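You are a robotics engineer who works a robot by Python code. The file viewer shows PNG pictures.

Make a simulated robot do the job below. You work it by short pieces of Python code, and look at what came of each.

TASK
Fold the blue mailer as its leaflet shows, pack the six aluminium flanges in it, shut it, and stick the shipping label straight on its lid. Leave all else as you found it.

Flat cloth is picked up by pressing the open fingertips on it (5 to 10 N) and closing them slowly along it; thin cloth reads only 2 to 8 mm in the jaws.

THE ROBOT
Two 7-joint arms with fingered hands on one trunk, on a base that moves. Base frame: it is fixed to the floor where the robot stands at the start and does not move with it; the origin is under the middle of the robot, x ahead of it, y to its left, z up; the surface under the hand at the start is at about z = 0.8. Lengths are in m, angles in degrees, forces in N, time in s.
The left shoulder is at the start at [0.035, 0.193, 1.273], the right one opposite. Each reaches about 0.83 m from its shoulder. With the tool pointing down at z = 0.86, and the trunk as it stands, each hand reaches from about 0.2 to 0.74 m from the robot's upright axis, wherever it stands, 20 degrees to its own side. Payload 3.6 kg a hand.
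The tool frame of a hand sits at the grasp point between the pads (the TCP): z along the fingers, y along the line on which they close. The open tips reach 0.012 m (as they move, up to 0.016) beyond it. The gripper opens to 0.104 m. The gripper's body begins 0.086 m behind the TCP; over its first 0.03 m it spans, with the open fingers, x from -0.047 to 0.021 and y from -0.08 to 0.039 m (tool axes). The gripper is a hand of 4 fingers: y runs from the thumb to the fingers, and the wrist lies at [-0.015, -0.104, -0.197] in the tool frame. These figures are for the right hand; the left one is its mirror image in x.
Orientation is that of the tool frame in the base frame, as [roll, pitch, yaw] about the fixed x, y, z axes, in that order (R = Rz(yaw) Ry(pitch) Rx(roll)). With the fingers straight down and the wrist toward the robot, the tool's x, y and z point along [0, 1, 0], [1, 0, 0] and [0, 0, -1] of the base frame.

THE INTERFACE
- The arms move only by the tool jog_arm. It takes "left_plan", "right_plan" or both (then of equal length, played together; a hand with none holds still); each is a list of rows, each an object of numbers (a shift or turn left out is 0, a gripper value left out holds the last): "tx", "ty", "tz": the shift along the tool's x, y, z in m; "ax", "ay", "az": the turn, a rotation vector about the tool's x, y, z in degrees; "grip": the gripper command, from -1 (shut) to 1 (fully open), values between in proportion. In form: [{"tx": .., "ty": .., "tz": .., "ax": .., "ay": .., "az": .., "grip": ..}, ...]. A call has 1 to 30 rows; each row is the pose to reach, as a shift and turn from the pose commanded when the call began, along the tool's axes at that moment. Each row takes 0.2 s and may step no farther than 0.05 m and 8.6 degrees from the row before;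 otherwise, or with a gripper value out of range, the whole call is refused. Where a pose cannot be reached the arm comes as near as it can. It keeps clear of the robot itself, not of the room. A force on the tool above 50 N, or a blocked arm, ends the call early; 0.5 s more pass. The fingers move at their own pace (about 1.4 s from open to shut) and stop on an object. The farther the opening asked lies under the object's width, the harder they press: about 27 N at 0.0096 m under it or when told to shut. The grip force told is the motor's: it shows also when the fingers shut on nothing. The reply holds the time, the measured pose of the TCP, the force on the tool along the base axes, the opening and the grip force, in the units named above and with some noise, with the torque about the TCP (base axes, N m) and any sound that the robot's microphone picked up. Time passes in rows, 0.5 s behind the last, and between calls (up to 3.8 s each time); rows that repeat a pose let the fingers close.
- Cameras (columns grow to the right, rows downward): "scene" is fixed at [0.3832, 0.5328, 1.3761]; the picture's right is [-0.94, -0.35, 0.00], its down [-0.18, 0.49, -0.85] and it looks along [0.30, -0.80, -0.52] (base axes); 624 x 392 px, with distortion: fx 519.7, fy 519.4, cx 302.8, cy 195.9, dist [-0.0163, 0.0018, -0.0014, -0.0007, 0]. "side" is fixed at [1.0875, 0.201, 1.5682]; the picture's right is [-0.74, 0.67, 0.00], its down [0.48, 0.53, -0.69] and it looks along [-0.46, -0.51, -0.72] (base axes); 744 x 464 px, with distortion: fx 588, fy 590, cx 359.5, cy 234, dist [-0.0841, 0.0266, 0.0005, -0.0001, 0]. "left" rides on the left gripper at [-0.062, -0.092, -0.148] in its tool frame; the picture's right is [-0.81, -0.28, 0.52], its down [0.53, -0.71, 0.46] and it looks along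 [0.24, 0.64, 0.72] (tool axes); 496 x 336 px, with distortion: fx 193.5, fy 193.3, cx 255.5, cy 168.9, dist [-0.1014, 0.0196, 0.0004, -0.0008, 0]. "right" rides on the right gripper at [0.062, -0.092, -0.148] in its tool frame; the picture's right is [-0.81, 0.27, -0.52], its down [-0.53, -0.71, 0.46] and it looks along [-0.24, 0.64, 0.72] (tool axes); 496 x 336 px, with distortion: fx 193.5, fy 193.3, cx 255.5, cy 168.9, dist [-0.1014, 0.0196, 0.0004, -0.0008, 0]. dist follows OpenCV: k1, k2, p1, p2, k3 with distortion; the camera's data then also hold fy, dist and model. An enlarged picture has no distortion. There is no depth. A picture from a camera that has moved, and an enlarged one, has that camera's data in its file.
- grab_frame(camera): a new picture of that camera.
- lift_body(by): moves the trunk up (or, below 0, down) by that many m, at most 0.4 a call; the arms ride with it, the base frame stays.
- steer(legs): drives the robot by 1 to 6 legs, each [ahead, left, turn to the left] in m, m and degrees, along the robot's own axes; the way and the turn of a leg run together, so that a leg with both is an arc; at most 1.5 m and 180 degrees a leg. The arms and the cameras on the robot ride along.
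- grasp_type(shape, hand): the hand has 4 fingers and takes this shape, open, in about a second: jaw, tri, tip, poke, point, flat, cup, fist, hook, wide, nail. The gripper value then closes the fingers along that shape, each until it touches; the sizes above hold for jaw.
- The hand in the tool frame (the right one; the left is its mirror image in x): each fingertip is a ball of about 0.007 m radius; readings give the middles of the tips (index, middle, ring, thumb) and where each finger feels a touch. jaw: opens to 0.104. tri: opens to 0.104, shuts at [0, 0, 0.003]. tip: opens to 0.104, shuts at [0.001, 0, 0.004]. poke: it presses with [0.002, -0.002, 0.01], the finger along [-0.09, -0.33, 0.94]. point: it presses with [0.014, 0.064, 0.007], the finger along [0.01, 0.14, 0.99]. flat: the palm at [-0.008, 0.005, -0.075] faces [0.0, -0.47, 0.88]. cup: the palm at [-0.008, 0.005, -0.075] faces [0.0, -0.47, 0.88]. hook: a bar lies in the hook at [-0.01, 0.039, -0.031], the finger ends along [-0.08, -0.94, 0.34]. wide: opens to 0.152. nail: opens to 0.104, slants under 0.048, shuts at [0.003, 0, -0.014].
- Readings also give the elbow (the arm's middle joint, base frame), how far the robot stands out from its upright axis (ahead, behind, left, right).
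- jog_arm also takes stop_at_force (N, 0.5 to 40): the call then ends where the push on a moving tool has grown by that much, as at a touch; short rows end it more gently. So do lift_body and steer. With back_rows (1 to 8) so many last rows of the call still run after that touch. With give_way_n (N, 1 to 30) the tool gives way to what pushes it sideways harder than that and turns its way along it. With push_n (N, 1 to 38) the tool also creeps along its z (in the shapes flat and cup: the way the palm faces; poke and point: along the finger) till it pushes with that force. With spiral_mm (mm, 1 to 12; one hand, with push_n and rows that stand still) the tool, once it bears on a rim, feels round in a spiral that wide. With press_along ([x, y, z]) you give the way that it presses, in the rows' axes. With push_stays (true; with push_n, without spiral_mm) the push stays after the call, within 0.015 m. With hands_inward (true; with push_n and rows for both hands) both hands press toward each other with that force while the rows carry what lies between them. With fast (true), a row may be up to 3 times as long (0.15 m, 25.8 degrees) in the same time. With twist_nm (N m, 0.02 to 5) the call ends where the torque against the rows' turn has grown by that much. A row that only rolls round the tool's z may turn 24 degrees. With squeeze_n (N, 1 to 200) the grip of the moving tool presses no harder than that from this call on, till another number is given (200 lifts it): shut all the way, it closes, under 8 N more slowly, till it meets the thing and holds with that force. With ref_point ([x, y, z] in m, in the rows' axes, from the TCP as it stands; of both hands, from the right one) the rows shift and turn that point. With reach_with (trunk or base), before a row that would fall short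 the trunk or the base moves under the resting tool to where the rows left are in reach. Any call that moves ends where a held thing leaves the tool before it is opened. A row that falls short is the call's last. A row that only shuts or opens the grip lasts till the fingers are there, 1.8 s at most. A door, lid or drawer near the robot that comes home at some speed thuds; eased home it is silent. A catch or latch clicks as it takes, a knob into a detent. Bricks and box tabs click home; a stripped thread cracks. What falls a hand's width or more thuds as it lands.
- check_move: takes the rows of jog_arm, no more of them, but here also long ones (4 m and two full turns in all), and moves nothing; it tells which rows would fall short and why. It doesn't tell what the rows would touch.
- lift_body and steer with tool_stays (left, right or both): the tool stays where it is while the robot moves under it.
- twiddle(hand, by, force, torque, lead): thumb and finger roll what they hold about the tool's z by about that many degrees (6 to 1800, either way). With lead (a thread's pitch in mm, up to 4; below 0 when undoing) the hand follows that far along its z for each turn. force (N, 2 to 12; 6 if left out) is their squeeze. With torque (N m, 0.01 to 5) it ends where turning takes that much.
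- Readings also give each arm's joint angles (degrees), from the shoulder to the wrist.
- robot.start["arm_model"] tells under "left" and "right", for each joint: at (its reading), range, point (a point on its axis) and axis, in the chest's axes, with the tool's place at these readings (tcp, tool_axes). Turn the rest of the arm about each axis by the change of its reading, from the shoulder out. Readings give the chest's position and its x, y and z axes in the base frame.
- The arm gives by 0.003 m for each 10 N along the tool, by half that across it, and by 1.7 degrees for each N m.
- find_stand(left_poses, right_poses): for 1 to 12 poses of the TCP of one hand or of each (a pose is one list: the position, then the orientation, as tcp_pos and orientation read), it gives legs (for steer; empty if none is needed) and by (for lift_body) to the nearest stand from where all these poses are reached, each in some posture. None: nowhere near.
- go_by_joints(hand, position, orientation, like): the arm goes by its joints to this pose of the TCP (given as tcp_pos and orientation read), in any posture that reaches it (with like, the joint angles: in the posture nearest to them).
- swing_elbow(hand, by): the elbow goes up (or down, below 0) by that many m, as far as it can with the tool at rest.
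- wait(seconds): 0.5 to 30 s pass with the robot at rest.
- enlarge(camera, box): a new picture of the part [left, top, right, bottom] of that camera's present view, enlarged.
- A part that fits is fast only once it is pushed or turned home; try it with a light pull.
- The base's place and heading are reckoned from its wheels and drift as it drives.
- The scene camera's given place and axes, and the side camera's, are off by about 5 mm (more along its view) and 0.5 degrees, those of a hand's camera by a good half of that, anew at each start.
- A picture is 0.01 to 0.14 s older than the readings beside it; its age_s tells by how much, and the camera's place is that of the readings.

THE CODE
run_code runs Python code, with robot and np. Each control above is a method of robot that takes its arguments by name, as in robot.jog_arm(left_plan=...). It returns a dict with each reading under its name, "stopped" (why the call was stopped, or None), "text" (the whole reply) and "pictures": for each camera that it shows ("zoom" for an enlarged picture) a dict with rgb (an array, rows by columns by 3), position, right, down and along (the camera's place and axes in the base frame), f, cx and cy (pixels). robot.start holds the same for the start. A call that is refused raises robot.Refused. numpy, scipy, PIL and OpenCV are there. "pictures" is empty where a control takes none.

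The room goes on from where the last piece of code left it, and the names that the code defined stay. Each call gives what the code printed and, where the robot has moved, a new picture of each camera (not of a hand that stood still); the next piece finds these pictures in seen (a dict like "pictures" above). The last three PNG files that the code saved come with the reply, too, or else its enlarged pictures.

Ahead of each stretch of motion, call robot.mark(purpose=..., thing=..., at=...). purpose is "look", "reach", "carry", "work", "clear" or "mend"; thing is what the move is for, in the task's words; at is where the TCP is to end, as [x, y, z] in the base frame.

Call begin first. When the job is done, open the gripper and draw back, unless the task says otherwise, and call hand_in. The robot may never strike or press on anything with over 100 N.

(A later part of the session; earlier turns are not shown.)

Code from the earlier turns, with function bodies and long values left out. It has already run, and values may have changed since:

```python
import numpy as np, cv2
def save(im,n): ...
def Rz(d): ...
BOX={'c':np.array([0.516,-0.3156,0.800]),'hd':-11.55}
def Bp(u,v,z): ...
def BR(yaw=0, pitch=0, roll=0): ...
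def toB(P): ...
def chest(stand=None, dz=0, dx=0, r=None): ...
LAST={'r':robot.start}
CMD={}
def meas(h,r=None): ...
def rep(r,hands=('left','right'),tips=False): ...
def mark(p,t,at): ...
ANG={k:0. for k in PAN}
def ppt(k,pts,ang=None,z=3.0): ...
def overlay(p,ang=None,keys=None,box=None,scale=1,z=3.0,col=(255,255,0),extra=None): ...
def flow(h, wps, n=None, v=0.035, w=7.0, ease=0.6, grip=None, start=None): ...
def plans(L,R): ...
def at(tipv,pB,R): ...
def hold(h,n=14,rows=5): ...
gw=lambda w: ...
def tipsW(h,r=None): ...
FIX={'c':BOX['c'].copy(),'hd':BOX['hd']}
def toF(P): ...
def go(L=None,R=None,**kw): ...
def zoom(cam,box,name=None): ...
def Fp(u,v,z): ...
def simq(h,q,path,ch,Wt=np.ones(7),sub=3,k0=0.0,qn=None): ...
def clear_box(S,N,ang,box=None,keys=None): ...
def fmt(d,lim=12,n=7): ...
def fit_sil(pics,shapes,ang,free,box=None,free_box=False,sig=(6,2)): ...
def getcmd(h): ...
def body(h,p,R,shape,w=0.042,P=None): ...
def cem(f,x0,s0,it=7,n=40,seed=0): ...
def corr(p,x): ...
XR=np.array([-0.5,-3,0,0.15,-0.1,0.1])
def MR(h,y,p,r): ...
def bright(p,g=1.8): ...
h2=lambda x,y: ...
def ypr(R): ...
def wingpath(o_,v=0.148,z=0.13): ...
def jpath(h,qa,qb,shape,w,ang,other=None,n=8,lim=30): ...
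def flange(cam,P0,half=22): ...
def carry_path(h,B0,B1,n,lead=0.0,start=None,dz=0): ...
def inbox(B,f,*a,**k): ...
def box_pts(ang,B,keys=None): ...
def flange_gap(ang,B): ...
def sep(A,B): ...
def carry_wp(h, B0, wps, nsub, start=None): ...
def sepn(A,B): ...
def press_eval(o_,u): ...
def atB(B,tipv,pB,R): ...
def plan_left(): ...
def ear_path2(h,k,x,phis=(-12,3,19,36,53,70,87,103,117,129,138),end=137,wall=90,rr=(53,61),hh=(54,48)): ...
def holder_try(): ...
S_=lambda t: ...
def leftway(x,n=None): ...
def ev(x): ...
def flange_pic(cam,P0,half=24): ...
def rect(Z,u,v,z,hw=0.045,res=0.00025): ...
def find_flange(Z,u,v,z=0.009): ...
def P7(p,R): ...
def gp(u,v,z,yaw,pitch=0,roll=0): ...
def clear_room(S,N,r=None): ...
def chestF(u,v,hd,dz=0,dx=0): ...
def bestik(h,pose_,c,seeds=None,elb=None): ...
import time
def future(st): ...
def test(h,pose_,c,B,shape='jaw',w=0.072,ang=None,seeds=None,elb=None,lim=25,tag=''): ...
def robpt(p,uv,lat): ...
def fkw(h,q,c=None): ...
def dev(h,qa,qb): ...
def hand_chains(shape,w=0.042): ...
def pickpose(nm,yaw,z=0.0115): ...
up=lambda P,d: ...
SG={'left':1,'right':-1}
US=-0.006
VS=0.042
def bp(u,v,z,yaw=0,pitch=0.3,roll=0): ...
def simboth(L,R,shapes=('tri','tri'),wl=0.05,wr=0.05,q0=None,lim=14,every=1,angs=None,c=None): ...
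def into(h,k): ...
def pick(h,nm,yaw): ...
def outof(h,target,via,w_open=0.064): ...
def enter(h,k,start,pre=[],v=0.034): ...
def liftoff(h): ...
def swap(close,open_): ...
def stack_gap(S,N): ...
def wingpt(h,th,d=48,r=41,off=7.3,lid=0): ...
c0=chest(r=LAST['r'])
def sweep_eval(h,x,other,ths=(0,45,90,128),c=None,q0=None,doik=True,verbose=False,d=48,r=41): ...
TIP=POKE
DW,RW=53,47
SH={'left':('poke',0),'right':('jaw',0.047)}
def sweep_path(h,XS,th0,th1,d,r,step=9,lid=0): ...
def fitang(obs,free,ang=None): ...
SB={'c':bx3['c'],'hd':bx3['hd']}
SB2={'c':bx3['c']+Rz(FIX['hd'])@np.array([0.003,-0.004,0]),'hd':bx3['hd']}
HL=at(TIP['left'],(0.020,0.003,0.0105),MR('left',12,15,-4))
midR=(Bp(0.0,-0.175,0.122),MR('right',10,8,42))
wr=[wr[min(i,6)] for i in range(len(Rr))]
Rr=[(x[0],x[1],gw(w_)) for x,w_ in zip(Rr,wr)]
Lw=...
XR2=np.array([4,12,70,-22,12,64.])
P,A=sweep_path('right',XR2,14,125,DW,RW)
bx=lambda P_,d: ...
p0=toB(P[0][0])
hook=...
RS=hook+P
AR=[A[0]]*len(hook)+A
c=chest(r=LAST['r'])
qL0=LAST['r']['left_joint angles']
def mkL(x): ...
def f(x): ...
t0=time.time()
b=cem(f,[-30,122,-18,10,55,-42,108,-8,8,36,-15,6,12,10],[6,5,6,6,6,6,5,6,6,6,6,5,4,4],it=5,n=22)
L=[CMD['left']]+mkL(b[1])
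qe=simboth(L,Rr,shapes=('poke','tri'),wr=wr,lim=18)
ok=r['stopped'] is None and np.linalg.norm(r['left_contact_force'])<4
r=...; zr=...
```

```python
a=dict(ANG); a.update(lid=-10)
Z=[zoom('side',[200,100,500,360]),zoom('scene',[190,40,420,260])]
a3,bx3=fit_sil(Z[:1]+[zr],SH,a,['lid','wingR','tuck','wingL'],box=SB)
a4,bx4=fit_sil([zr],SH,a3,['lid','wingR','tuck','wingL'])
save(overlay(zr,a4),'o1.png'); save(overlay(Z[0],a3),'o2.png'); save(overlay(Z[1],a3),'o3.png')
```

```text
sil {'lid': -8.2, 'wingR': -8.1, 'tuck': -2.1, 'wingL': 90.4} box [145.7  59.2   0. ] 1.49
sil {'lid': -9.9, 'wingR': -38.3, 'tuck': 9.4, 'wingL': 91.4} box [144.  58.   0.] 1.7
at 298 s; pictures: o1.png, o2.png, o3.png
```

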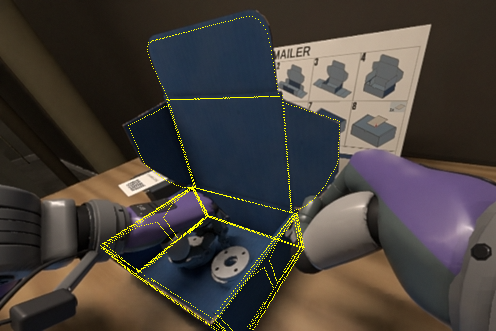

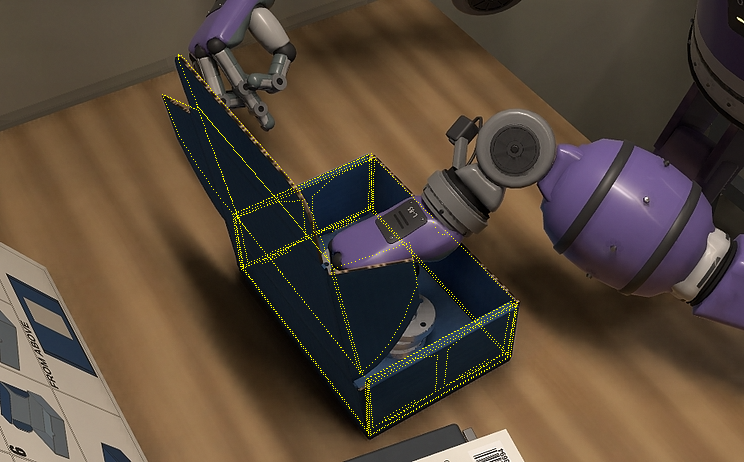

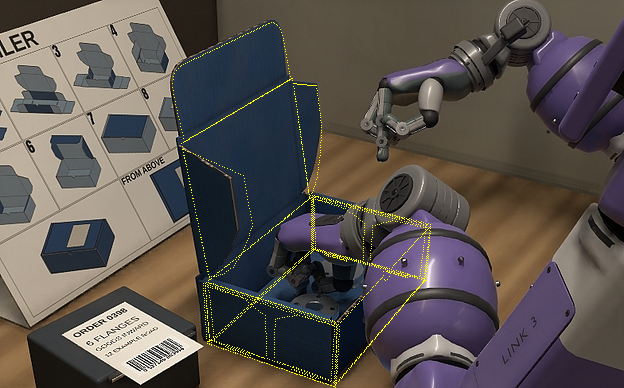

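```python
z1=zoom('side',[315,270,385,350]); z2=zoom('side',[255,170,365,240]); z3=zoom('left',[250,20,350,100])
a5,bx5=fit_sil(Z[:1],SH,a3,['back','lid','wingR','tuck','wingL'],box=SB)
save(bright(z1,2.0)['rgb'],'o1.png'); save(bright(z3,2.0)['rgb'],'o2.png'); save(inbox(SB,overlay,bright(z1,2.0),a5),'o3.png')
```

```text
sil {'back': 85.0, 'lid': -2.2, 'wingR': -3.1, 'tuck': -2.5, 'wingL': 90.4} box [145.7  59.2   0. ] 1.49
at 298 s; pictures: o1.png, o2.png, o3.png
```

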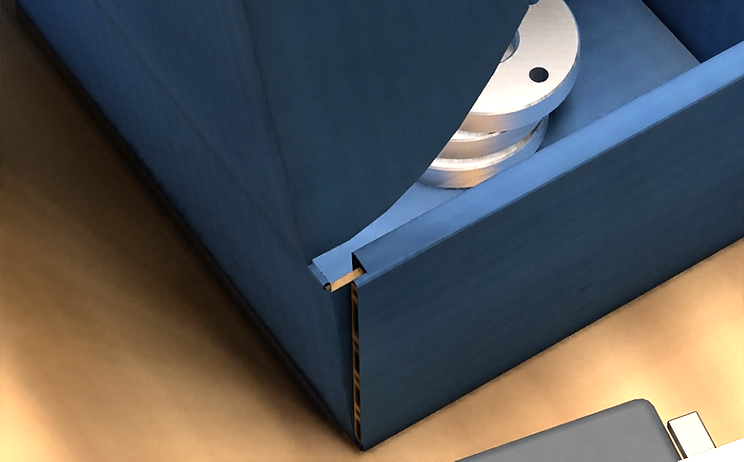

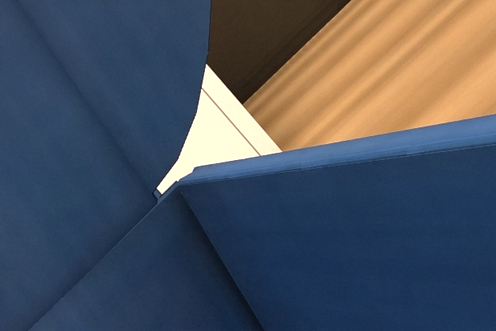

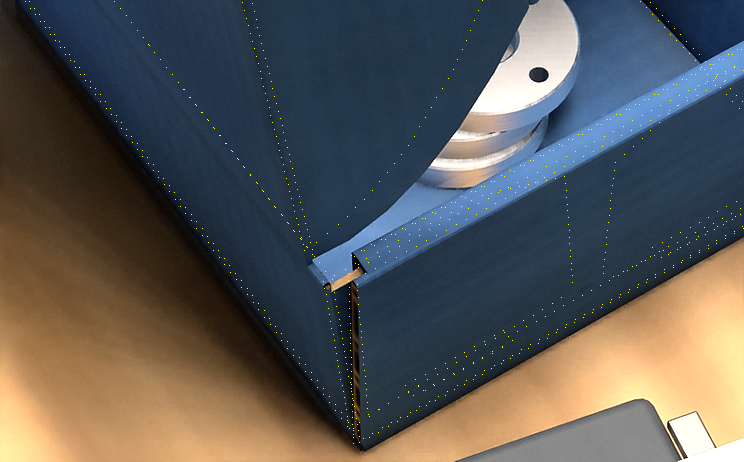

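```python
ANG.update(back=85,lid=-2.2,wingR=-3,tuck=-3,wingL=81)
BOX.update({'c':Fp(0.1445,0.0585,0),'hd':FIX['hd']+1.55})
def sweep2(h,XS,ths,d,r):
    P=[];A=[]; k='wingL' if h=='left' else 'wingR'
    for th in ths:
        s=np.clip(th/128,0,1); ang=XS[:3]+(XS[3:]-XS[:3])*s; b=np.clip((th-15)/35,0,1); a=dict(ANG); a.update({'back':85+4.5*b,'lid':-2.2+4*b,k:th})
        p=ppt(k,[(153+d,SG[h]*(107.5+r))],a,z=-7.3)[0]; P.append(at(TIP[h],p,MR(h,*ang))); A.append(a)
    return P,A
XR2=np.array([7,12,72,-22,12,64.])
P,A=sweep2('right',XR2,np.linspace(-3,125,16),DW,RW)
p0=toB(P[0][0]); print(p0)
hook=flow('right',[(Bp(p0[0]-0.045,p0[1]-0.034,0.123),MR('right',2,10,58)),(Bp(p0[0]-0.002,p0[1]-0.031,0.123),MR('right',0,12,63)),(Bp(p0[0]+0.010,p0[1]-0.014,0.127),MR('right',3,12,68)),bx(P[0],[0.006,0.000,0])],v=0.022)
RS=hook+P; AR=[A[0]]*len(hook)+A
qe2=simboth(None,RS,shapes=('poke','poke'),angs=AR,lim=32)
print(robot.check_move(**plans(None,RS))['text'][:100])
```

```text
[ 0.1028 -0.1575  0.1281]
0 hh150 L [19  4  8] [ 46  11 -60 109 -17 -75  48] e0 elb [-139  331  107] base/index2:-5 base/index1:17 front/flange:18 
        R [  10 -180  122] [ 23  24  27 114  76 -81   4] e0 elb [-191 -238  113] 
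1 hh157 L [19  4  8] [ 46  11 -60 109 -17 -75  48] e0 elb [-139  331  107] base/index2:-5 base/index1:17 front/flange:18 
        R [  27 -186  123] [ 25  23  28 109  78 -80   3] e0 elb [-181 -233  111] 
2 hh164 L [19  4  8] [ 46  11 -60 109 -17 -75  48] e0 elb [-139  331  107] base/index2:-5 base/index1:17 front/flange:18 
        R [  47 -191  123] [ 28  22  28 103  81 -78   2] e0 elb [-167 -225  110] 
3 hh170 L [19  4  8] [ 46  11 -60 109 -17 -75  48] e0 elb [-139  331  107] base/index2:-5 base/index1:17 front/flange:18 
        R [  70 -191  123] [ 32  21  28  98  82 -77   0] e0 elb [-150 -217  110] wingR/index2:24 wingR/index1:29
4 hh177 L [19  4  8] [ 46  11 -60 109 -17 -75  48] e0 elb [-139  331  107] base/index2:-5 base/index1:17 front/flange:18 
        R [  94 -189  123] [ 35  20  27  92  83 -75  -2] e0 elb [-131 -211  113] wingR/index2:13 wingR/index1:24
5 hh171 L [19  4  8] [ 46  11 -60 109 -17 -75  48] e0 elb [-139  331  107] base/index2:-5 base/index1:17 front/flange:18 
        R [ 111 -179  125] [ 40  19  25  85  85 -76  -5] e0 elb [-110 -205  118] wingR/index2:11 wingR/index1:22 wingR/thumb3:25
6 hh161 L [19  4  8] [ 46  11 -60 109 -17 -75  48] e0 elb [-139  331  107] base/index2:-5 base/index1:17 front/flange:18 
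        R [ 112 -165  128] [ 42  19  24  81  88 -79  -6] e0 elb [ -98 -200  121] wingR/index2:10 wingR/thumb3:13 wingR/thumb2:13
7 hh156 L [19  4  8] [ 46  11 -60 109 -17 -75  48] e0 elb [-139  331  107] base/index2:-5 base/index1:17 front/flange:18 
        R [ 109 -157  128] [ 43  18  24  78  90 -81  -7] e0 elb [ -93 -198  122] wingR/index2:7 wingR/thumb3:8 wingR/thumb2:8
8 hh154 L [19  4  8] [ 46  11 -60 109 -17 -75  48] e0 elb [-139  331  107] base/index2:-5 base/index1:17 front/flange:18 
        R [ 103 -157  128] [ 42  18  24  80  90 -81  -7] e0 elb [ -98 -198  120] wingR/index2:1 wingR/index1:7 wingR/thumb3:10
9 hh152 L [19  4  8] [ 46  11 -60 109 -17 -75  48] e0 elb [-139  331  107] base/index2:-5 base/index1:17 front/flange:18 
        R [  96 -159  129] [ 40  18  25  83  90 -80  -6] e0 elb [-109 -197  115] wingR/index2:1 wingR/index1:9 wingR/thumb3:10
10 hh149 L [19  4  8] [ 46  11 -60 109 -17 -75  48] e0 elb [-139  331  107] base/index2:-5 base/index1:17 front/flange:18 
        R [  89 -159  130] [ 37  17  26  88  89 -78  -4] e0 elb [-122 -194  109] wingR/index2:1 wingR/index1:11 wingR/thumb3:11
11 hh144 L [19  4  8] [ 46  11 -60 109 -17 -75  48] e0 elb [-139  331  107] base/index2:-5 base/index1:17 front/flange:18 
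        R [  78 -158  131] [ 34  16  27  92  88 -77  -2] e0 elb [-138 -190  103] wingR/index2:1 wingR/thumb3:11 wingR/thumb2:11
12 hh139 L [19  4  8] [ 46  11 -60 109 -17 -75  48] e0 elb [-139  331  107] base/index2:-5 base/index1:17 front/flange:18 
        R [  68 -156  131] [ 31  14  28  97  87 -75   0] e0 elb [-154 -186   98] wingR/index2:1 wingR/thumb3:12 wingR/thumb2:12
13 hh133 L [19  4  8] [ 46  11 -60 109 -17 -75  48] e0 elb [-139  331  107] base/index2:-5 base/index1:17 front/flange:18 
        R [  58 -153  131] [ 28  13  29 102  85 -73   1] e0 elb [-170 -180   94] wingR/index2:1 wingR/thumb3:13 wingR/thumb2:13
14 hh126 L [19  4  8] [ 46  11 -60 109 -17 -75  48] e0 elb [-139  331  107] base/index2:-5 base/index1:17 front/flange:18 
        R [  49 -149  130] [ 26  11  29 106  83 -72   3] e0 elb [-185 -173   90] wingR/index2:1 wingR/thumb3:14 wingR/thumb2:14
15 hh121 L [19  4  8] [ 46  11 -60 109 -17 -75  48] e0 elb [-139  331  107] base/index2:-5 base/index1:17 front/flange:18 
        R [  43 -144  130] [ 23   9  29 109  81 -70   4] e0 elb [-198 -165   87] wingR/index2:1 wingR/thumb3:16 wingR/thumb2:16
16 hh114 L [19  4  8] [ 46  11 -60 109 -17 -75  48] e0 elb [-139  331  107] base/index2:-5 base/index1:17 front/flange:18 
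        R [  38 -139  130] [ 22   8  29 112  79 -69   5] e0 elb [-208 -157   85] wingR/index2:1 wingR/thumb3:18 wingR/thumb2:18
17 hh108 L [19  4  8] [ 46  11 -60 109 -17 -75  48] e0 elb [-139  331  107] base/index2:-5 base/index1:17 front/flange:18 
        R [  34 -133  129] [ 20   6  29 115  76 -67   7] e0 elb [-218 -148   84] wingR/index2:1 wingR/thumb3:20 wingR/thumb2:20
18 hh101 L [19  4  8] [ 46  11 -60 109 -17 -75  48] e0 elb [-139  331  107] base/index2:-5 base/index1:17 front/flange:18 
        R [  31 -126  129] [ 19   4  28 118  73 -65   8] e0 elb [-227 -138   82] wingR/index2:1 wingR/index1:20 wingR/thumb3:22
19 hh95 L [19  4  8] [ 46  11 -60 109 -17 -75  48] e0 elb [-139  331  107] base/index2:-5 base/index1:17 front/flange:18 
        R [  29 -119  129] [ 17   2  28 121  70 -64   9] e0 elb [-235 -127   82] wingR/index2:0 wingR/index1:20 wingR/thumb3:24
20 hh88 L [19  4  8] [ 46  11 -60 109 -17 -75  48] e0 elb [-139  331  107] base/index2:-5 base/index1:17 front/flange:18 
        R [  29 -112  129] [ 16   0  27 123  66 -62  11] e0 elb [-241 -116   81] wingR/index2:0 wingR/index1:20 wingR/thumb3:26
21 hh82 L [19  4  8] [ 46  11 -60 109 -17 -75  48] e0 elb [-139  331  107] base/index2:-5 base/index1:17 front/flange:18 
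        R [  29 -105  130] [ 16  -2  25 125  62 -61  12] e0 elb [-246 -104   81] wingR/index2:0 wingR/index1:19 wingR/thumb3:29
22 hh75 L [19  4  8] [ 46  11 -60 109 -17 -75  48] e0 elb [-139  331  107] base/index2:-5 base/index1:17 front/flange:18 
        R [ 30 -98 130] [ 15  -5  24 127  58 -60  13] e0 elb [-250  -91   82] wingR/index2:-0 wingR/index1:18 wingR/index0:26
23 hh70 L [19  4  8] [ 46  11 -60 109 -17 -75  48] e0 elb [-139  331  107] base/index2:-5 base/index1:17 front/flange:18 
        R [ 32 -91 130] [ 15  -7  23 128  54 -59  14] e0 elb [-252  -78   83] wingR/index2:-0 wingR/index1:16 wingR/index0:22
every row is in reach
right fingertips at the last pose, as now bent (base frame): [[0.698, -0.379,
at 298 s; pictures: scene, side
```

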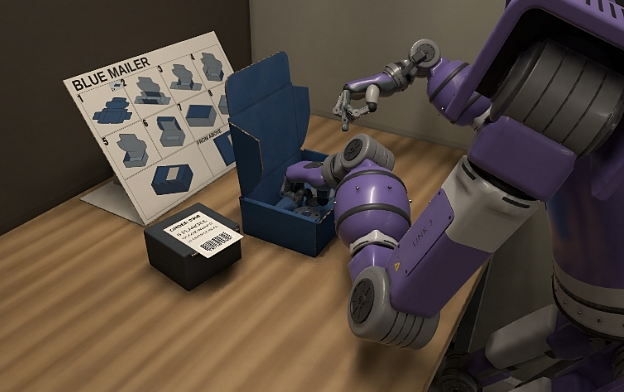

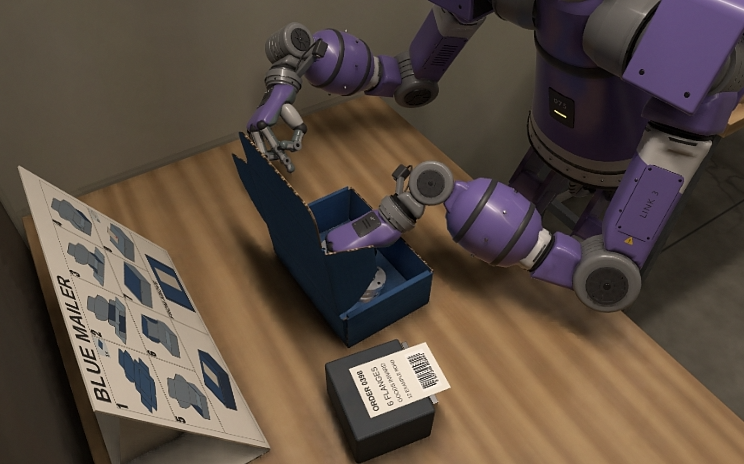

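```python
P,A=sweep2('right',XR2,np.linspace(-3,127,16),DW,RW)
hook=flow('right',[(Bp(p0[0]-0.045,p0[1]-0.034,0.123),MR('right',2,10,58)),(Bp(p0[0]+0.001,p0[1]-0.033,0.123),MR('right',0,12,63)),(Bp(p0[0]+0.014,p0[1]-0.015,0.127),MR('right',3,12,68)),bx(P[0],[0.008,0.000,0])],v=0.022)
RS=hook+P
mark('work','right lid wing of the mailer',RS[-1][0])
r=go(None,RS); rep(r)
Z=[zoom('side',[200,100,500,360]),zoom('scene',[190,40,420,260])]; zl=zoom('left',[130,0,420,200])
```

```text
t 302.8 stopped: None
  right tcpB [ 31.3 -90.8 130. ] F [-0.7 -2.1  0. ] w 0.0 ff 0.0 elbowB [-0.419 -0.204  0.088] q [ 10   8  13 129  51 -45  28]
    tipsB [[30.5, -87.4, 131.3], [8.9, -131.6, 142.0], [1.6, -143.7, 131.2], [11.3, -119.7, 152.3]]
   | left_touch: [[-0.0051, 0.0043, 0.0108], -, -, -]
   | right_touch: [[0.0054, 0.0017, 0.0103], -, -, -]
   | right joints allow a turn about the tool's z of: [130.0, -20.0]
   | heard: click, click
t 302.8 stopped: None
  left tcpB [18.3  4.3 12.5] F [-0.5  0.7 14.2] w 0.0001 ff 0.0 elbowB [-0.273  0.28   0.105] q [ 46  11 -60 110 -17 -76  47]
  right tcpB [ 31.3 -90.8 130. ] F [-0.7 -2.1  0. ] w 0.0 ff 0.0 elbowB [-0.419 -0.204  0.088] q [ 10   8  13 129  51 -45  28]
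   | left_touch: [[-0.0051, 0.0043, 0.0108], -, -, -]
   | right_touch: [[0.0054, 0.0017, 0.0103], -, -, -]
   | right joints allow a turn about the tool's z of: [130.0, -20.0]
   | heard: click, click
at 303 s; pictures: scene, right, side, 771_zoom.png, 772_zoom.png, 773_zoom.png
```

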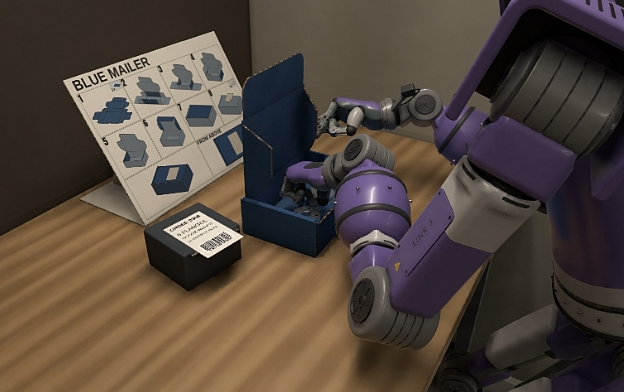

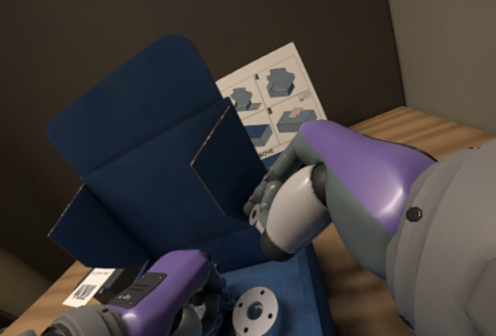

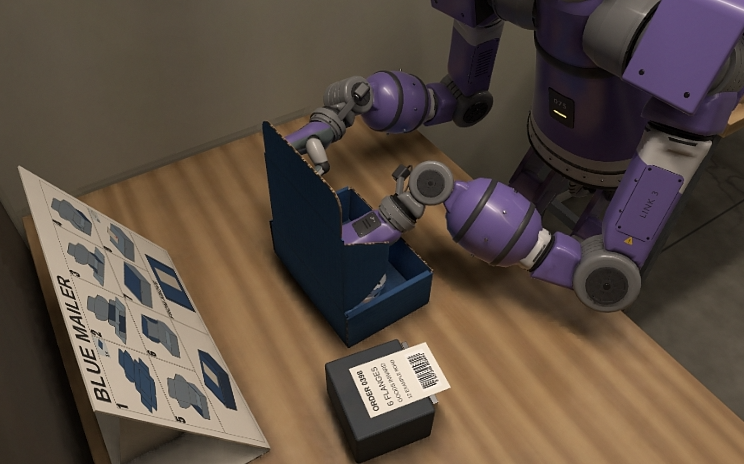

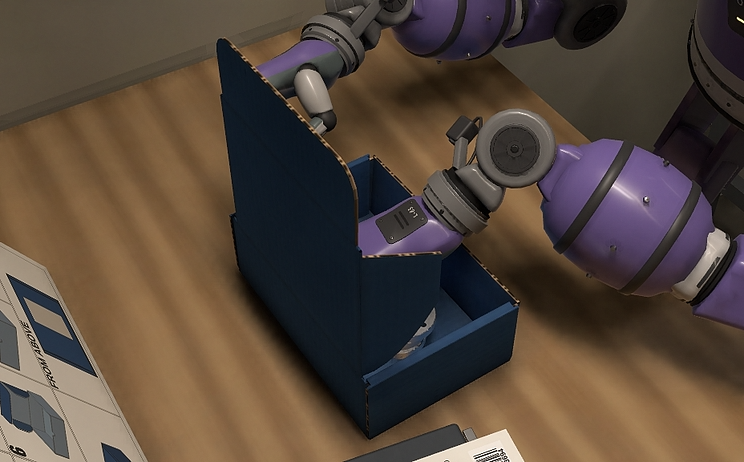

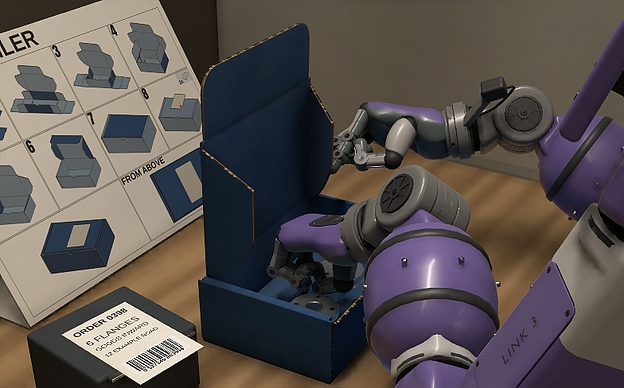

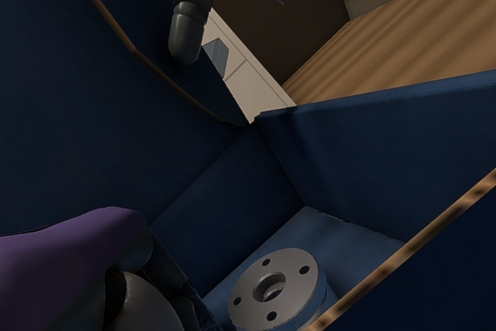

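```python
ANG.update(back=89.5,lid=2.5,wingR=126)
pr=corr(robot.grab_frame(camera='right')['pictures']['right'],XR)
zr=corr(zoom('right',[160,80,280,240]),XR)
a5,bx5=fit_sil(Z[:1],SH,ANG,['back','lid','tuck'],box=SB)
inbox(SB2,fitang,[(Z[1],'wingR',(273,-174),(333,124)),(Z[1],'wingR',(296,-107.5),(311,87))],['wingR','lid'],a5)
fitang([(pr,'wingR',(273,-174),(191,163)),(pr,'wingR',(296,-107.5),(230,104))],['wingR','lid'],a5)
z1=zoom('side',[325,280,445,355]); z3=zoom('left',[260,100,400,200])
save(overlay(zr,ANG),'o1.png'); save(bright(z3,2.5)['rgb'],'o2.png'); save(inbox(SB,overlay,bright(z1,2.0),a5),'o3.png')
```

```text
sil {'back': 91.0, 'lid': 0.1, 'tuck': -3.7} box [145.7  59.2   0. ] 1.49
{'wingR': np.float64(128.8), 'lid': np.float64(0.5)} [ 0.1  1.  -0.2 -2.6]
{'wingR': np.float64(128.9), 'lid': np.float64(-1.7)} [0.  0.2 2.2 1.2]
at 303 s; pictures: o1.png, o2.png, o3.png
```

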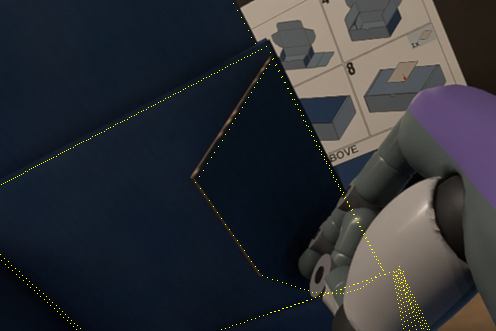

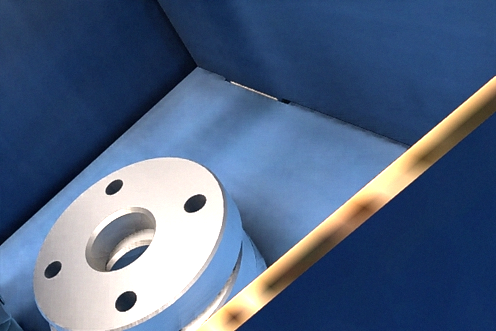

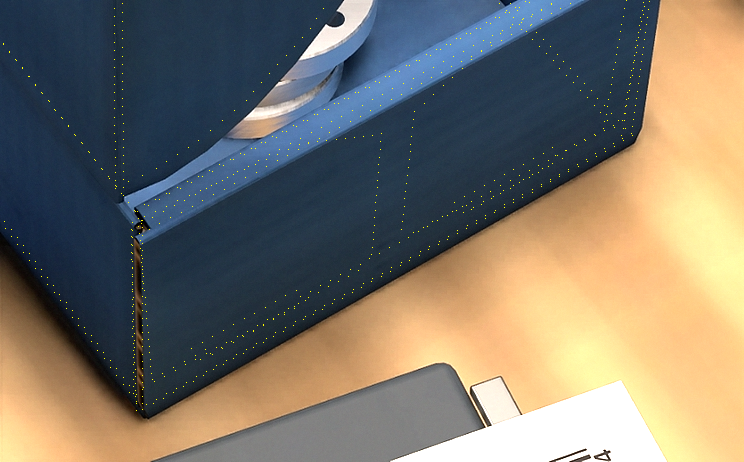

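```python
ANG.update(back=90,lid=0.5,wingR=85,wingL=81,tuck=-4,front=88)
cH=c0   # chest pose with the trunk up again
print(toF(cH[0]))
def tuckpose(th,lam,pitch,r=50,v=-0.0,yaw=0,tipz=0.0033):
    a=dict(ANG); a.update(lid=lam,tuck=th); p=ppt('tuck',[(302.5+r,v*1000)],a,z=1.5)[0]; R=BR(yaw,pitch,0)
    return (Bp(*p)-R@np.array([0,0,tipz]),R),a
TK=[(20,-4,40),(35,-7,46),(50,-10,52),(65,-13,58),(80,-16,65),(92,-18.5,70),(103,-20.5,75),(113,-22,78)]
q=np.array([45,35,-45,120,10,-60,50.]); 
for th,lam,pt in TK:
    pose_,a=tuckpose(th,lam,pt,v=-0.01); q=test('right',pose_,cH,BOX,'tri',0.003,a,seeds=[q],tag=f'{th} {(toB(pose_[0])*1000).round(0)}',lim=25)
def lidpt(lam,d,v,th=70,off=7.3):
    a=dict(ANG); a.update(lid=lam,tuck=th); return ppt('lid',[(153+d,v)],a,z=-off)[0],a
LAM=[0,20,40,55,65,78,90]; DD=lambda l:np.interp(l,[0,55,65,90],[125,75,68,72])
def close_or(x,lam):
    return np.array([np.interp(lam,[0,55,90],[x[i],x[3+i],x[6+i]]) for i in range(3)])
def close_eval(x,v=78,verbose=False,doik=False):
    worst=(99,None); q=np.array([46,26,-11,65,100,-67,-10.]); pen=0
    for lam in LAM:
        Pt,a=lidpt(lam,DD(lam),v,th=70 if lam<60 else 100); an=close_or(x,lam); pose_=at(TIP['left'],Pt,MR('left',*an)); PP=None
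        if doik: e,q,PP=bestik('left',pose_,cH,[q])
        S,N=body('left',pose_[0],pose_[1],'poke',0,PP); m=N!='index2'; dd=clear_box(S[m],N[m],a,keys=['lid','tuck','wingL','sideL','spL','back','front']); dd.update(clear_room(S,N))
        for kk in list(dd):
            if kk[1]=='index1': dd[kk]+=6
        k=min(dd,key=dd.get)
        if dd[k]<worst[0]: worst=(dd[k],(lam,k))
        wr=pose_[0]+pose_[1]@np.array([0.015,-0.104,-0.197]); pen+=max(0,np.linalg.norm(wr-Fp(-0.283,0.28,0.472))-0.54)*300
        if verbose: print(lam,an.round(0),(Pt*1000).round(0),q.round(0).astype(int) if doik else '',(toF(PP[3])*1000).round(0) if doik else '',fmt(dd,25,5))
    return min(worst[0],18)-pen-0.02*(np.abs(x[:3]-x[3:6]).sum()+np.abs(x[6:]-x[3:6]).sum()),worst
t0=time.time(); b=cem(close_eval,[15,5,70,10,5,45,10,10,30],[10,10,10,10,10,10,10,10,10],it=6,n=30); print(b,time.time()-t0)
XC=b[1]; close_eval(XC,verbose=True,doik=True)
```

```text
[-0.2837  0.0858  0.4771]
    20 [ 72. -10. 277.] e0 [ 44  27 -47 130 -23 -82  55] elb [ -81. -209.  226.] d 0.308 tuck/index2:-2 tuck/middle2:-1 tuck/thumb3:-0 tuck/middle1:1 tuck/index1:1 tuck/ring1:12 tuck/ring2:12
    35 [ 69. -10. 272.] e0 [ 41  28 -49 129 -32 -77  60] elb [ -97. -218.  220.] d 0.311 tuck/index2:-0 tuck/thumb3:-0 tuck/middle2:-0 tuck/middle1:2 tuck/index1:3 tuck/thumb2:11 tuck/ring1:12
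    50 [ 68. -10. 265.] e0 [ 38  30 -51 127 -43 -72  66] elb [-111. -225.  215.] d 0.321 tuck/index2:-0 tuck/thumb3:-0 tuck/middle2:0 tuck/middle1:4 tuck/index1:4 tuck/thumb2:9 tuck/ring1:11
    65 [ 68. -10. 256.] e0 [ 35  30 -54 123 -54 -68  74] elb [-123. -230.  212.] d 0.337 tuck/index2:-0 tuck/thumb3:0 tuck/middle2:0 tuck/middle1:6 tuck/index1:6 tuck/thumb2:7 tuck/ring1:11
    80 [ 70. -10. 245.] e0 [ 34  31 -56 117 -67 -65  85] elb [-130. -232.  210.] d 0.362 tuck/index2:0 tuck/thumb3:0 tuck/middle2:0 tuck/thumb2:6 tuck/middle1:8 tuck/index1:8 tuck/ring1:11
    92 [ 73. -10. 235.] e0 [ 34  31 -58 112 -76 -65  93] elb [-131. -230.  208.] d 0.385 tuck/middle2:-0 tuck/thumb3:-0 tuck/index2:-0 tuck/thumb2:4 tuck/middle1:9 tuck/index1:9 tuck/ring1:12
    103 [ 77. -10. 225.] e0 [ 35  30 -61 106 -84 -67 102] elb [-128. -225.  207.] d 0.41 tuck/middle2:-0 tuck/thumb3:-0 tuck/index2:-0 tuck/thumb2:3 tuck/middle1:10 tuck/index1:10 tuck/ring1:12
    113 [ 80. -10. 216.] e0 [ 35  29 -62 101 -89 -68 107] elb [-126. -220.  206.] d 0.428 tuck/thumb3:-1 tuck/middle2:-0 tuck/index2:-0 tuck/thumb2:2 tuck/middle1:12 tuck/index1:12 tuck/ring1:13
(np.float64(1.5704635869150128), array([ 20.8023, -28.6066,  48.2763,  15.4398,   1.7101,  49.4077,  14.6591,  10.306 ,  22.3619]), (np.float64(4.760730527082456), (0, ('tuck', np.str_('thumb3'))))) 12.022496223449707
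0 [ 21. -29.  48.] [ 86.  78. 202.] [ 71  14 -36  61  75 -86  28] [-28. 366. 313.] tuck/thumb3:5 tuck/thumb2:5 lid/thumb3:5 lid/thumb2:5 wingL/thumb3:12
20 [ 19. -18.  49.] [ 49.  78. 181.] [ 56  21 -32  83  72 -77  30] [-88. 399. 259.] lid/thumb2:5 lid/thumb3:5 wingL/thumb2:6 wingL/thumb3:7 tuck/thumb2:8
40 [17. -7. 49.] [ 27.  78. 151.] [ 43  24 -28  93  70 -65  24] [-142.  411.  225.] lid/thumb3:9 lid/thumb2:9 wingL/thumb2:10 wingL/thumb3:10 wingL/thumb1:18
55 [15.  2. 49.] [ 21.  78. 128.] [ 36  25 -26  95  71 -55  15] [-175.  409.  208.] lid/thumb3:11 lid/thumb2:11 wingL/thumb3:12 wingL/thumb2:12 lid/ring1:17
65 [15.  4. 42.] [ 19.  78. 114.] [ 35  25 -28  99  61 -54  17] [-181.  409.  205.] lid/thumb3:16 lid/thumb2:16 wingL/thumb3:18 wingL/thumb2:18 lid/ring1:20
78 [15.  7. 32.] [ 10.  78. 101.] [ 31  24 -30 105  46 -54  21] [-197.  405.  198.] lid/ring1:23 lid/ring2:23 lid/thumb3:23 lid/thumb2:23 wingL/ring1:24
90 [15. 10. 22.] [ 5. 78. 86.] [ 28  22 -31 109  31 -55  23] [-211.  393.  189.] spL/ring1:24 spL/ring2:24
at 303 s; pictures: none, as the robot has not moved
```

```python
t0=time.time(); b=cem(lambda x:close_eval(x,v=87),[15,5,78,12,5,52,12,10,28],[8,8,6,8,8,8,8,8,8],it=7,n=32,seed=1); print(b,time.time()-t0)
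XC=b[1]; close_eval(XC,v=87,verbose=True,doik=True)
```

```text
(np.float64(6.218015219823236), array([16.4115,  2.6672, 81.4661, 26.322 ,  1.508 , 59.6255, 27.92  ,  2.5018, 37.875 ]), (np.float64(7.363067852300754), (0, ('wingL', np.str_('thumb3'))))) 16.604347467422485
0 [16.  3. 81.] [ 86.  87. 202.] [ 47  14 -15  64 103 -66  -2] [-110.  366.  226.] wingL/thumb3:7 wingL/thumb2:7 lid/thumb3:10 lid/thumb2:10 tuck/thumb3:18
20 [20.  2. 74.] [ 49.  87. 181.] [ 43  18 -18  74  98 -66   0] [-135.  384.  216.] wingL/thumb3:8 wingL/thumb2:8 lid/thumb3:9 lid/thumb2:9 lid/ring1:21
40 [24.  2. 66.] [ 27.  87. 151.] [ 41  20 -21  78  94 -67  -2] [-145.  393.  215.] wingL/thumb3:11 wingL/thumb2:11 lid/thumb3:11 lid/thumb2:11 wingL/ring1:20
55 [26.  2. 60.] [ 21.  87. 128.] [ 42  21 -23  77  91 -67  -5] [-144.  395.  216.] lid/thumb3:16 lid/thumb2:16 wingL/thumb3:16 wingL/thumb2:16 wingL/ring1:18
65 [27.  2. 53.] [ 19.  87. 114.] [ 41  22 -25  80  86 -65  -5] [-147.  399.  216.] lid/ring1:19 wingL/ring1:19 wingL/ring2:19 lid/ring2:19 lid/middle2:20
78 [27.  2. 45.] [ 10.  87. 101.] [ 40  24 -28  86  78 -62  -2] [-157.  406.  215.] lid/ring1:17 lid/ring0:17 wingL/ring1:18 wingL/ring0:18 lid/ring2:19
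90 [28.  3. 38.] [ 5. 87. 86.] [ 38  25 -30  91  70 -60   0] [-164.  410.  213.] spL/ring1:12 spL/ring0:12 spL/ring2:13 lid/ring1:13 lid/ring0:13
at 303 s; pictures: none, as the robot has not moved
```

```python
Pb,Ab=sweep2('right',XR2,[115,100,85],DW,RW); Rk=CMD['right'][1]
back=[(Pb[0][0],Rk),(Pb[1][0],Rk),(Pb[2][0]+Rz(BOX['hd'])@np.array([-0.003,-0.003,0]),Rk),(Bp(0.010,-0.142,0.133),Rk)]
print(getcmd('left')); pl=CMD['left']
Lb=[pl,pl,up(pl,0.006),up(pl,0.020)]
mark('clear','right lid wing of the mailer',back[-1][0])
r=go(Lb,back); rep(r)
mark('reach','tuck flap of the mailer',tuckpose(20,-4,40)[0][0])
r=robot.lift_body(by=0.07); rep(r); print(r['chest position'],r['chest axes'])
for h in SG: CMD[h]=meas(h); print(h,getcmd(h),(toB(CMD[h][0])*1000).round(1))
Z=[zoom('side',[200,100,500,360]),zoom('scene',[190,40,420,260])]
```

```text
[ 0.7563 -0.201  -7.6754]
t 304.1 stopped: None
  left tcpB [18.4  4.7 24.9] F [-0.   0.3  0. ] w 0.0001 ff 0.0 elbowB [-0.269  0.276  0.107] q [ 47  11 -59 111 -16 -78  46]
    tipsB [[18.5, 2.4, 21.1], [3.7, 14.2, 69.6], [1.5, 29.0, 77.5], [3.0, -1.2, 63.2]]
  right tcpB [   8.7 -141.7  134. ] F [ 0.4 -0.4  0.1] w 0.0 ff 0.1 elbowB [-0.449 -0.264  0.115] q [  2  18  19 130  63 -40  28]
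    tipsB [[10.6, -138.8, 134.9], [-13.5, -182.6, 146.1], [-20.8, -194.7, 135.3], [-11.2, -170.6, 156.3]]
   | left joints allow a turn about the tool's z of: [250.0, -70.0]
   | right joints allow a turn about the tool's z of: [130.0, -10.0]
t 304.1 stopped: None
  left tcpB [18.4  4.7 24.9] F [-0.   0.3  0. ] w 0.0001 ff 0.0 elbowB [-0.269  0.276  0.107] q [ 47  11 -59 111 -16 -78  46]
  right tcpB [   8.7 -141.7  134. ] F [ 0.4 -0.4  0.1] w 0.0 ff 0.1 elbowB [-0.449 -0.264  0.115] q [  2  18  19 130  63 -40  28]
   | left joints allow a turn about the tool's z of: [250.0, -70.0]
   | right joints allow a turn about the tool's z of: [130.0, -10.0]
t 305.5 stopped: None
  left tcpB [18.7  4.6 92.4] F [0.4 0.4 0.1] w 0.0001 ff 0.1 elbowB [-0.354  0.199  0.168] q [ 25  -3 -40 105 -21 -67  23]
  right tcpB [   9.7 -140.8  200.4] F [ 0.2 -0.8 -0.7] w 0.0 ff 0.0 elbowB [-0.45  -0.311  0.208] q [ -4  29  11 124  59 -30  37]
[0.2575, -0.1839, 1.2773] [[0.9572, -0.0723, -0.2802], [0.0753, 0.9972, 0.0], [0.2794, -0.0211, 0.9599]]
left [0.5621 0.0745 2.1563] [19.3  4.8 94.6]
right [-0.0464 -1.4355  2.7672] [   9.9 -142.2  203.2]
at 306 s; pictures: scene, right, left, side, 784_zoom.png, 785_zoom.png
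```

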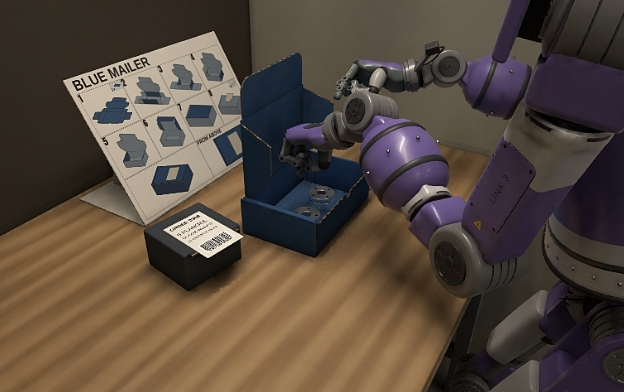

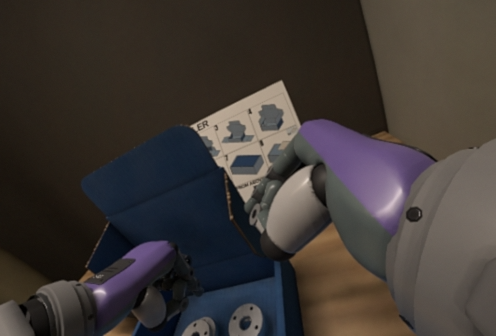

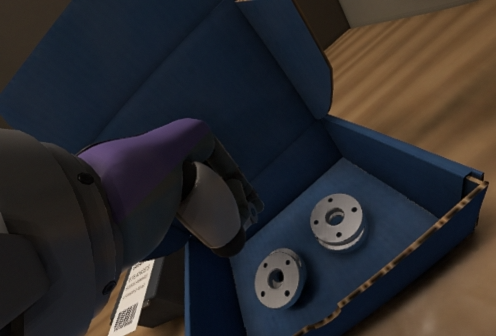

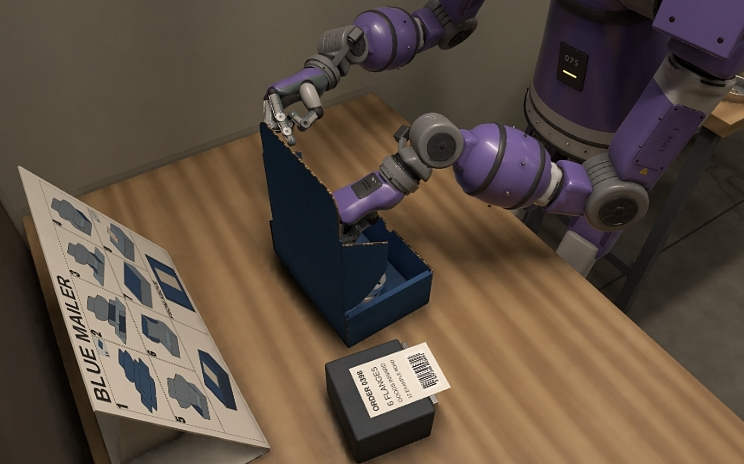

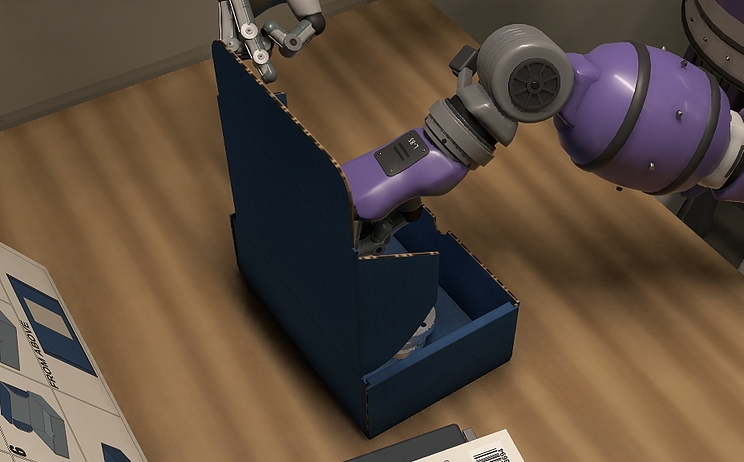

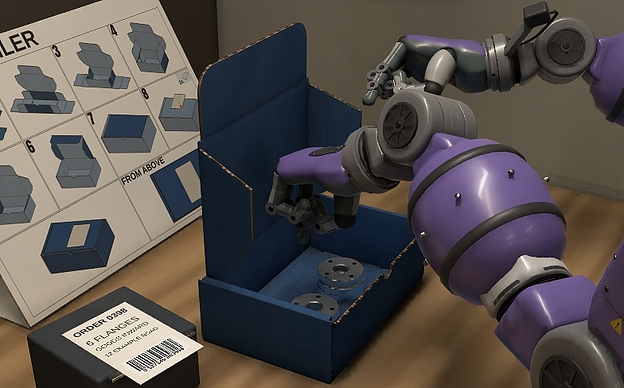

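```python
a5,bx5=fit_sil(Z[:1],SH,ANG,['back','lid','tuck'],free_box=True)
inbox(SB2,fitang,[(Z[1],'wingR',(273,-174),(362,112)),(Z[1],'wingR',(296,-107.5),(308,85))],['wingR','lid'],a5)
inbox(SB,fitang,[(Z[0],'wingR',(273,-174),(286,93)),(Z[0],'wingL',(273,174),(438,252)),(Z[0],'wingL',(296,107.5),(357,257))],['wingR','wingL','lid'],a5)
ch=chest(r=LAST['r'])
WL=at(TIP['left'],(0.052,0.165,0.196),MR('left',14,3,76))
Lw=[(Bp(-0.030,0.022,0.108),MR('left',10,10,12)),(Bp(-0.056,0.075,0.130),MR('left',6,8,40)),(Bp(-0.035,0.145,0.160),MR('left',4,6,60)),WL]
PR=(Bp(-0.005,-0.025,0.315),BR(0,36,0))
Rw=[(Bp(-0.018,-0.125,0.245),MR('right',-14,18,42)),(Bp(-0.018,-0.08,0.292),MR('right',-5,28,18)),PR]
L=flow('left',Lw,v=0.034,w=7); Rr=flow('right',Rw,n=len(L)-3); Rr=[CMD['right']]*3+Rr
qe=simboth(L,Rr,shapes=('poke','poke'),lim=25)
S,N=body('right',PR[0],PR[1],'tri',0.104); print(fmt(clear_box(S,N,ANG),30))
print(robot.check_move(**plans(L,Rr))['text'][:100])
```

```text
sil {'back': 89.7, 'lid': 1.1, 'tuck': -4.6} box [145.7  58.5   0. ] 1.54
{'wingR': np.float64(83.8), 'lid': np.float64(1.1)} [ 0.1  0.1  0.1 -1.1]
{'wingR': np.float64(84.5), 'wingL': np.float64(81.2), 'lid': np.float64(0.8)} [ 0.9 -1.   0.1 -0.  -0.3  0.6]
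0 hh118 L [ 8  7 97] [ 23  -2 -39 108 -18 -68  23] e0 elb [-220  254  166]  
        R [  10 -142  203] [ -4  29  11 124  59 -30  37] e0 elb [-297 -266  208] wingR/index2:18
1 hh129 L [ -8  11 101] [ 21  -1 -37 113 -13 -70  22] e0 elb [-232  262  163]  
        R [  10 -142  203] [ -4  29  11 124  59 -30  37] e0 elb [-297 -266  208] wingR/index2:18
2 hh144 L [-24  17 105] [ 19   1 -34 117  -6 -71  22] e0 elb [-243  272  161]  
        R [  10 -142  203] [ -4  29  11 124  59 -30  37] e0 elb [-297 -266  208] wingR/index2:18
3 hh160 L [-34  27 110] [ 17   3 -31 120   2 -70  22] e0 elb [-253  285  160]  
        R [   4 -141  209] [ -5  28  12 127  55 -33  39] e0 elb [-299 -265  208] wingR/index2:19
4 hh176 L [-43  39 116] [ 15   6 -26 123  12 -68  23] e0 elb [-266  302  160]  
        R [  -4 -138  218] [ -5  28  13 131  49 -38  41] e0 elb [-300 -264  208] wingR/index2:25
5 hh191 L [-50  53 121] [ 13  10 -21 124  23 -65  22] e0 elb [-279  321  161] wingL/ring0:24 
        R [ -13 -134  230] [ -4  28  14 136  43 -45  43] e0 elb [-296 -265  208] 
6 hh207 L [-55  70 128] [ 11  13 -16 124  35 -61  21] e0 elb [-290  341  165] wingL/ring1:23 wingL/ring0:23 wingL/middle0:24 
        R [ -18 -126  243] [ -1  29  12 141  37 -54  45] e0 elb [-281 -267  207] 
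7 hh225 L [-55  95 137] [ 10  17 -10 122  50 -58  19] e0 elb [-297  365  171] wingL/middle0:19 wingL/middle1:19 
        R [ -19 -116  258] [  3  30   8 144  29 -61  47] e10 elb [-261 -265  203] 
8 hh242 L [-47 127 149] [ 11  21  -5 117  65 -57  14] e0 elb [-294  387  178]  
        R [ -19 -102  273] [  9  30   2 144  20 -70  47] e38 elb [-234 -259  200] 
9 hh244 L [-34 146 161] [ 13  22  -2 111  76 -58  11] e0 elb [-281  393  180]  
        R [-18 -87 287] [ 16  29  -7 144  11 -79  45] e56 elb [-202 -250  197] 
10 hh236 L [-13 154 172] [ 20  22  -2 103  85 -62   8] e0 elb [-249  398  184]  
        R [-17 -70 298] [ 23  27 -16 144   0 -86  43] e61 elb [-173 -231  194] 
11 hh226 L [ 12 160 181] [ 27  21  -2  93  91 -67   5] e0 elb [-212  399  191]  
        R [-13 -52 306] [ 29  23 -26 144 -11 -92  40] e50 elb [-146 -206  192] 
12 hh218 L [ 36 165 189] [ 34  20  -3  83  95 -71   2] e0 elb [-179  396  201]  
        R [ -8 -36 312] [ 33  20 -34 144 -19 -95  38] e33 elb [-126 -184  193] 
13 hh213 L [ 54 168 195] [ 39  19  -3  75  97 -74   0] e0 elb [-153  394  211]  
        R [ -5 -25 315] [ 36  18 -38 144 -24 -97  36] e19 elb [-114 -169  194] 

right hand would fall short: row 8, 9, 10, 11, 12, 13, 14 (row 8: joint 4 at its end (1 is at the sh
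at 306 s; pictures: scene, side
```

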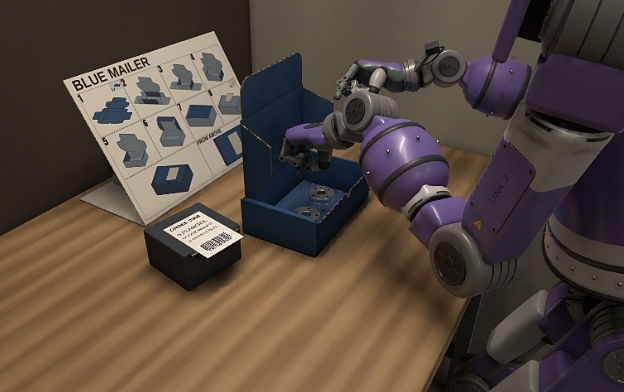

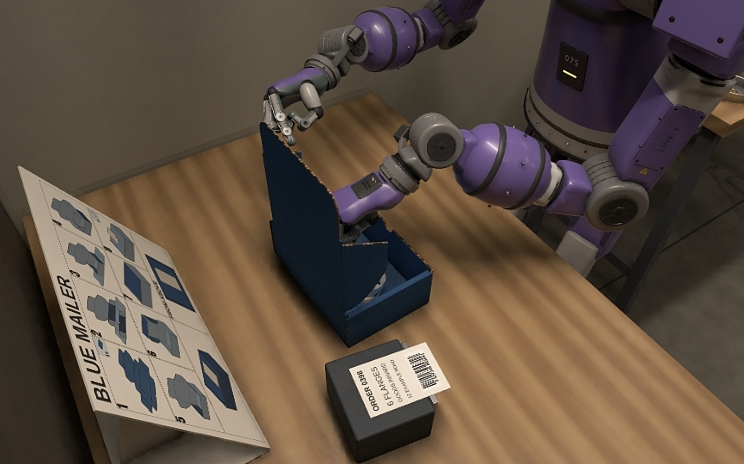

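```python
ANG.update(back=89.7,lid=1.0,tuck=-4.6,wingR=84,wingL=81)
PR=(Bp(0.062,-0.030,0.338),BR(0,42,0))
Rw=[(Bp(0.036,-0.150,0.255),MR('right',-10,18,48)),(Bp(0.066,-0.125,0.318),MR('right',-3,28,24)),PR]
Rr=flow('right',Rw,n=len(L)-1); Rr=[CMD['right']]*1+Rr
qe=simboth(L,Rr,shapes=('poke','poke'),lim=25)
S,N=body('right',PR[0],PR[1],'tri',0.104); print(fmt(clear_box(S,N,ANG),30))
print(robot.check_move(**plans(L,Rr))['text'][:200])
```

```text
0 hh118 L [ 8  7 97] [ 23  -2 -39 108 -18 -68  23] e0 elb [-220  254  166]  
        R [  10 -142  203] [ -4  29  11 124  59 -30  37] e0 elb [-297 -266  208] wingR/index2:17
1 hh133 L [ -8  11 101] [ 21  -1 -37 113 -13 -70  22] e0 elb [-232  262  163]  
        R [  14 -145  212] [ -3  31  12 124  58 -32  38] e0 elb [-288 -274  212] wingR/index2:22
2 hh154 L [-24  17 105] [ 19   1 -34 117  -6 -71  22] e0 elb [-243  272  161]  
        R [  20 -148  223] [ -1  33  12 125  58 -35  38] e0 elb [-273 -285  217] 
3 hh179 L [-34  27 110] [ 17   3 -31 120   2 -70  22] e0 elb [-253  285  160]  
        R [  27 -150  238] [  3  37  12 125  57 -39  39] e0 elb [-255 -298  226] 
4 hh206 L [-43  39 116] [ 15   6 -26 123  12 -68  23] e0 elb [-266  302  160]  
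        R [  36 -150  254] [  7  41  11 126  57 -43  39] e0 elb [-232 -312  238] 
5 hh231 L [-50  53 121] [ 13  10 -21 124  23 -65  22] e0 elb [-279  321  161] wingL/ring0:24 
        R [  45 -147  273] [ 12  42   9 128  50 -49  42] e0 elb [-211 -314  241] 
6 hh255 L [-55  70 128] [ 11  13 -16 124  35 -61  21] e0 elb [-290  341  165] wingL/ring1:23 wingL/ring0:23 wingL/middle0:24 
        R [  55 -140  293] [ 19  43   5 131  43 -55  45] e0 elb [-184 -313  246] 
7 hh279 L [-55  95 137] [ 10  17 -10 122  50 -58  19] e0 elb [-297  365  171] wingL/middle0:19 wingL/middle1:19 
        R [  63 -131  310] [ 26  43   0 132  36 -61  46] e0 elb [-158 -309  251] 
8 hh300 L [-47 127 149] [ 11  21  -5 117  65 -57  14] e0 elb [-294  387  178]  
        R [  67 -121  321] [ 31  42  -6 135  28 -67  46] e0 elb [-138 -301  252] 
9 hh298 L [-34 146 161] [ 13  22  -2 111  76 -58  11] e0 elb [-281  393  180]  
        R [  68 -105  328] [ 35  39 -12 137  17 -72  47] e0 elb [-121 -282  245] 
10 hh277 L [-13 154 172] [ 20  22  -2 103  85 -62   8] e0 elb [-249  398  184]  
        R [ 68 -84 333] [ 38  34 -20 139   6 -78  46] e0 elb [-104 -258  238] 
11 hh255 L [ 12 160 181] [ 27  21  -2  93  91 -67   5] e0 elb [-212  399  191]  
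        R [ 66 -63 336] [ 41  30 -27 139  -4 -82  45] e0 elb [ -90 -233  232] 
12 hh237 L [ 36 165 189] [ 34  20  -3  83  95 -71   2] e0 elb [-179  396  201]  
        R [ 64 -44 338] [ 43  26 -33 138 -13 -85  44] e0 elb [ -80 -212  227] 
13 hh224 L [ 54 168 195] [ 39  19  -3  75  97 -74   0] e0 elb [-153  394  211]  
        R [ 62 -30 338] [ 45  24 -37 137 -19 -87  43] e0 elb [ -75 -196  225] 

every row is in reach
left fingertips at the last pose, as now bent (base frame): [[0.75, -0.131, 0.996], [0.766, -0.082, 0.997], [0.768, -0.07, 0.984], [0.763, -0.091, 1.011]]
right fingertips at the
at 306 s; pictures: scene, side
```

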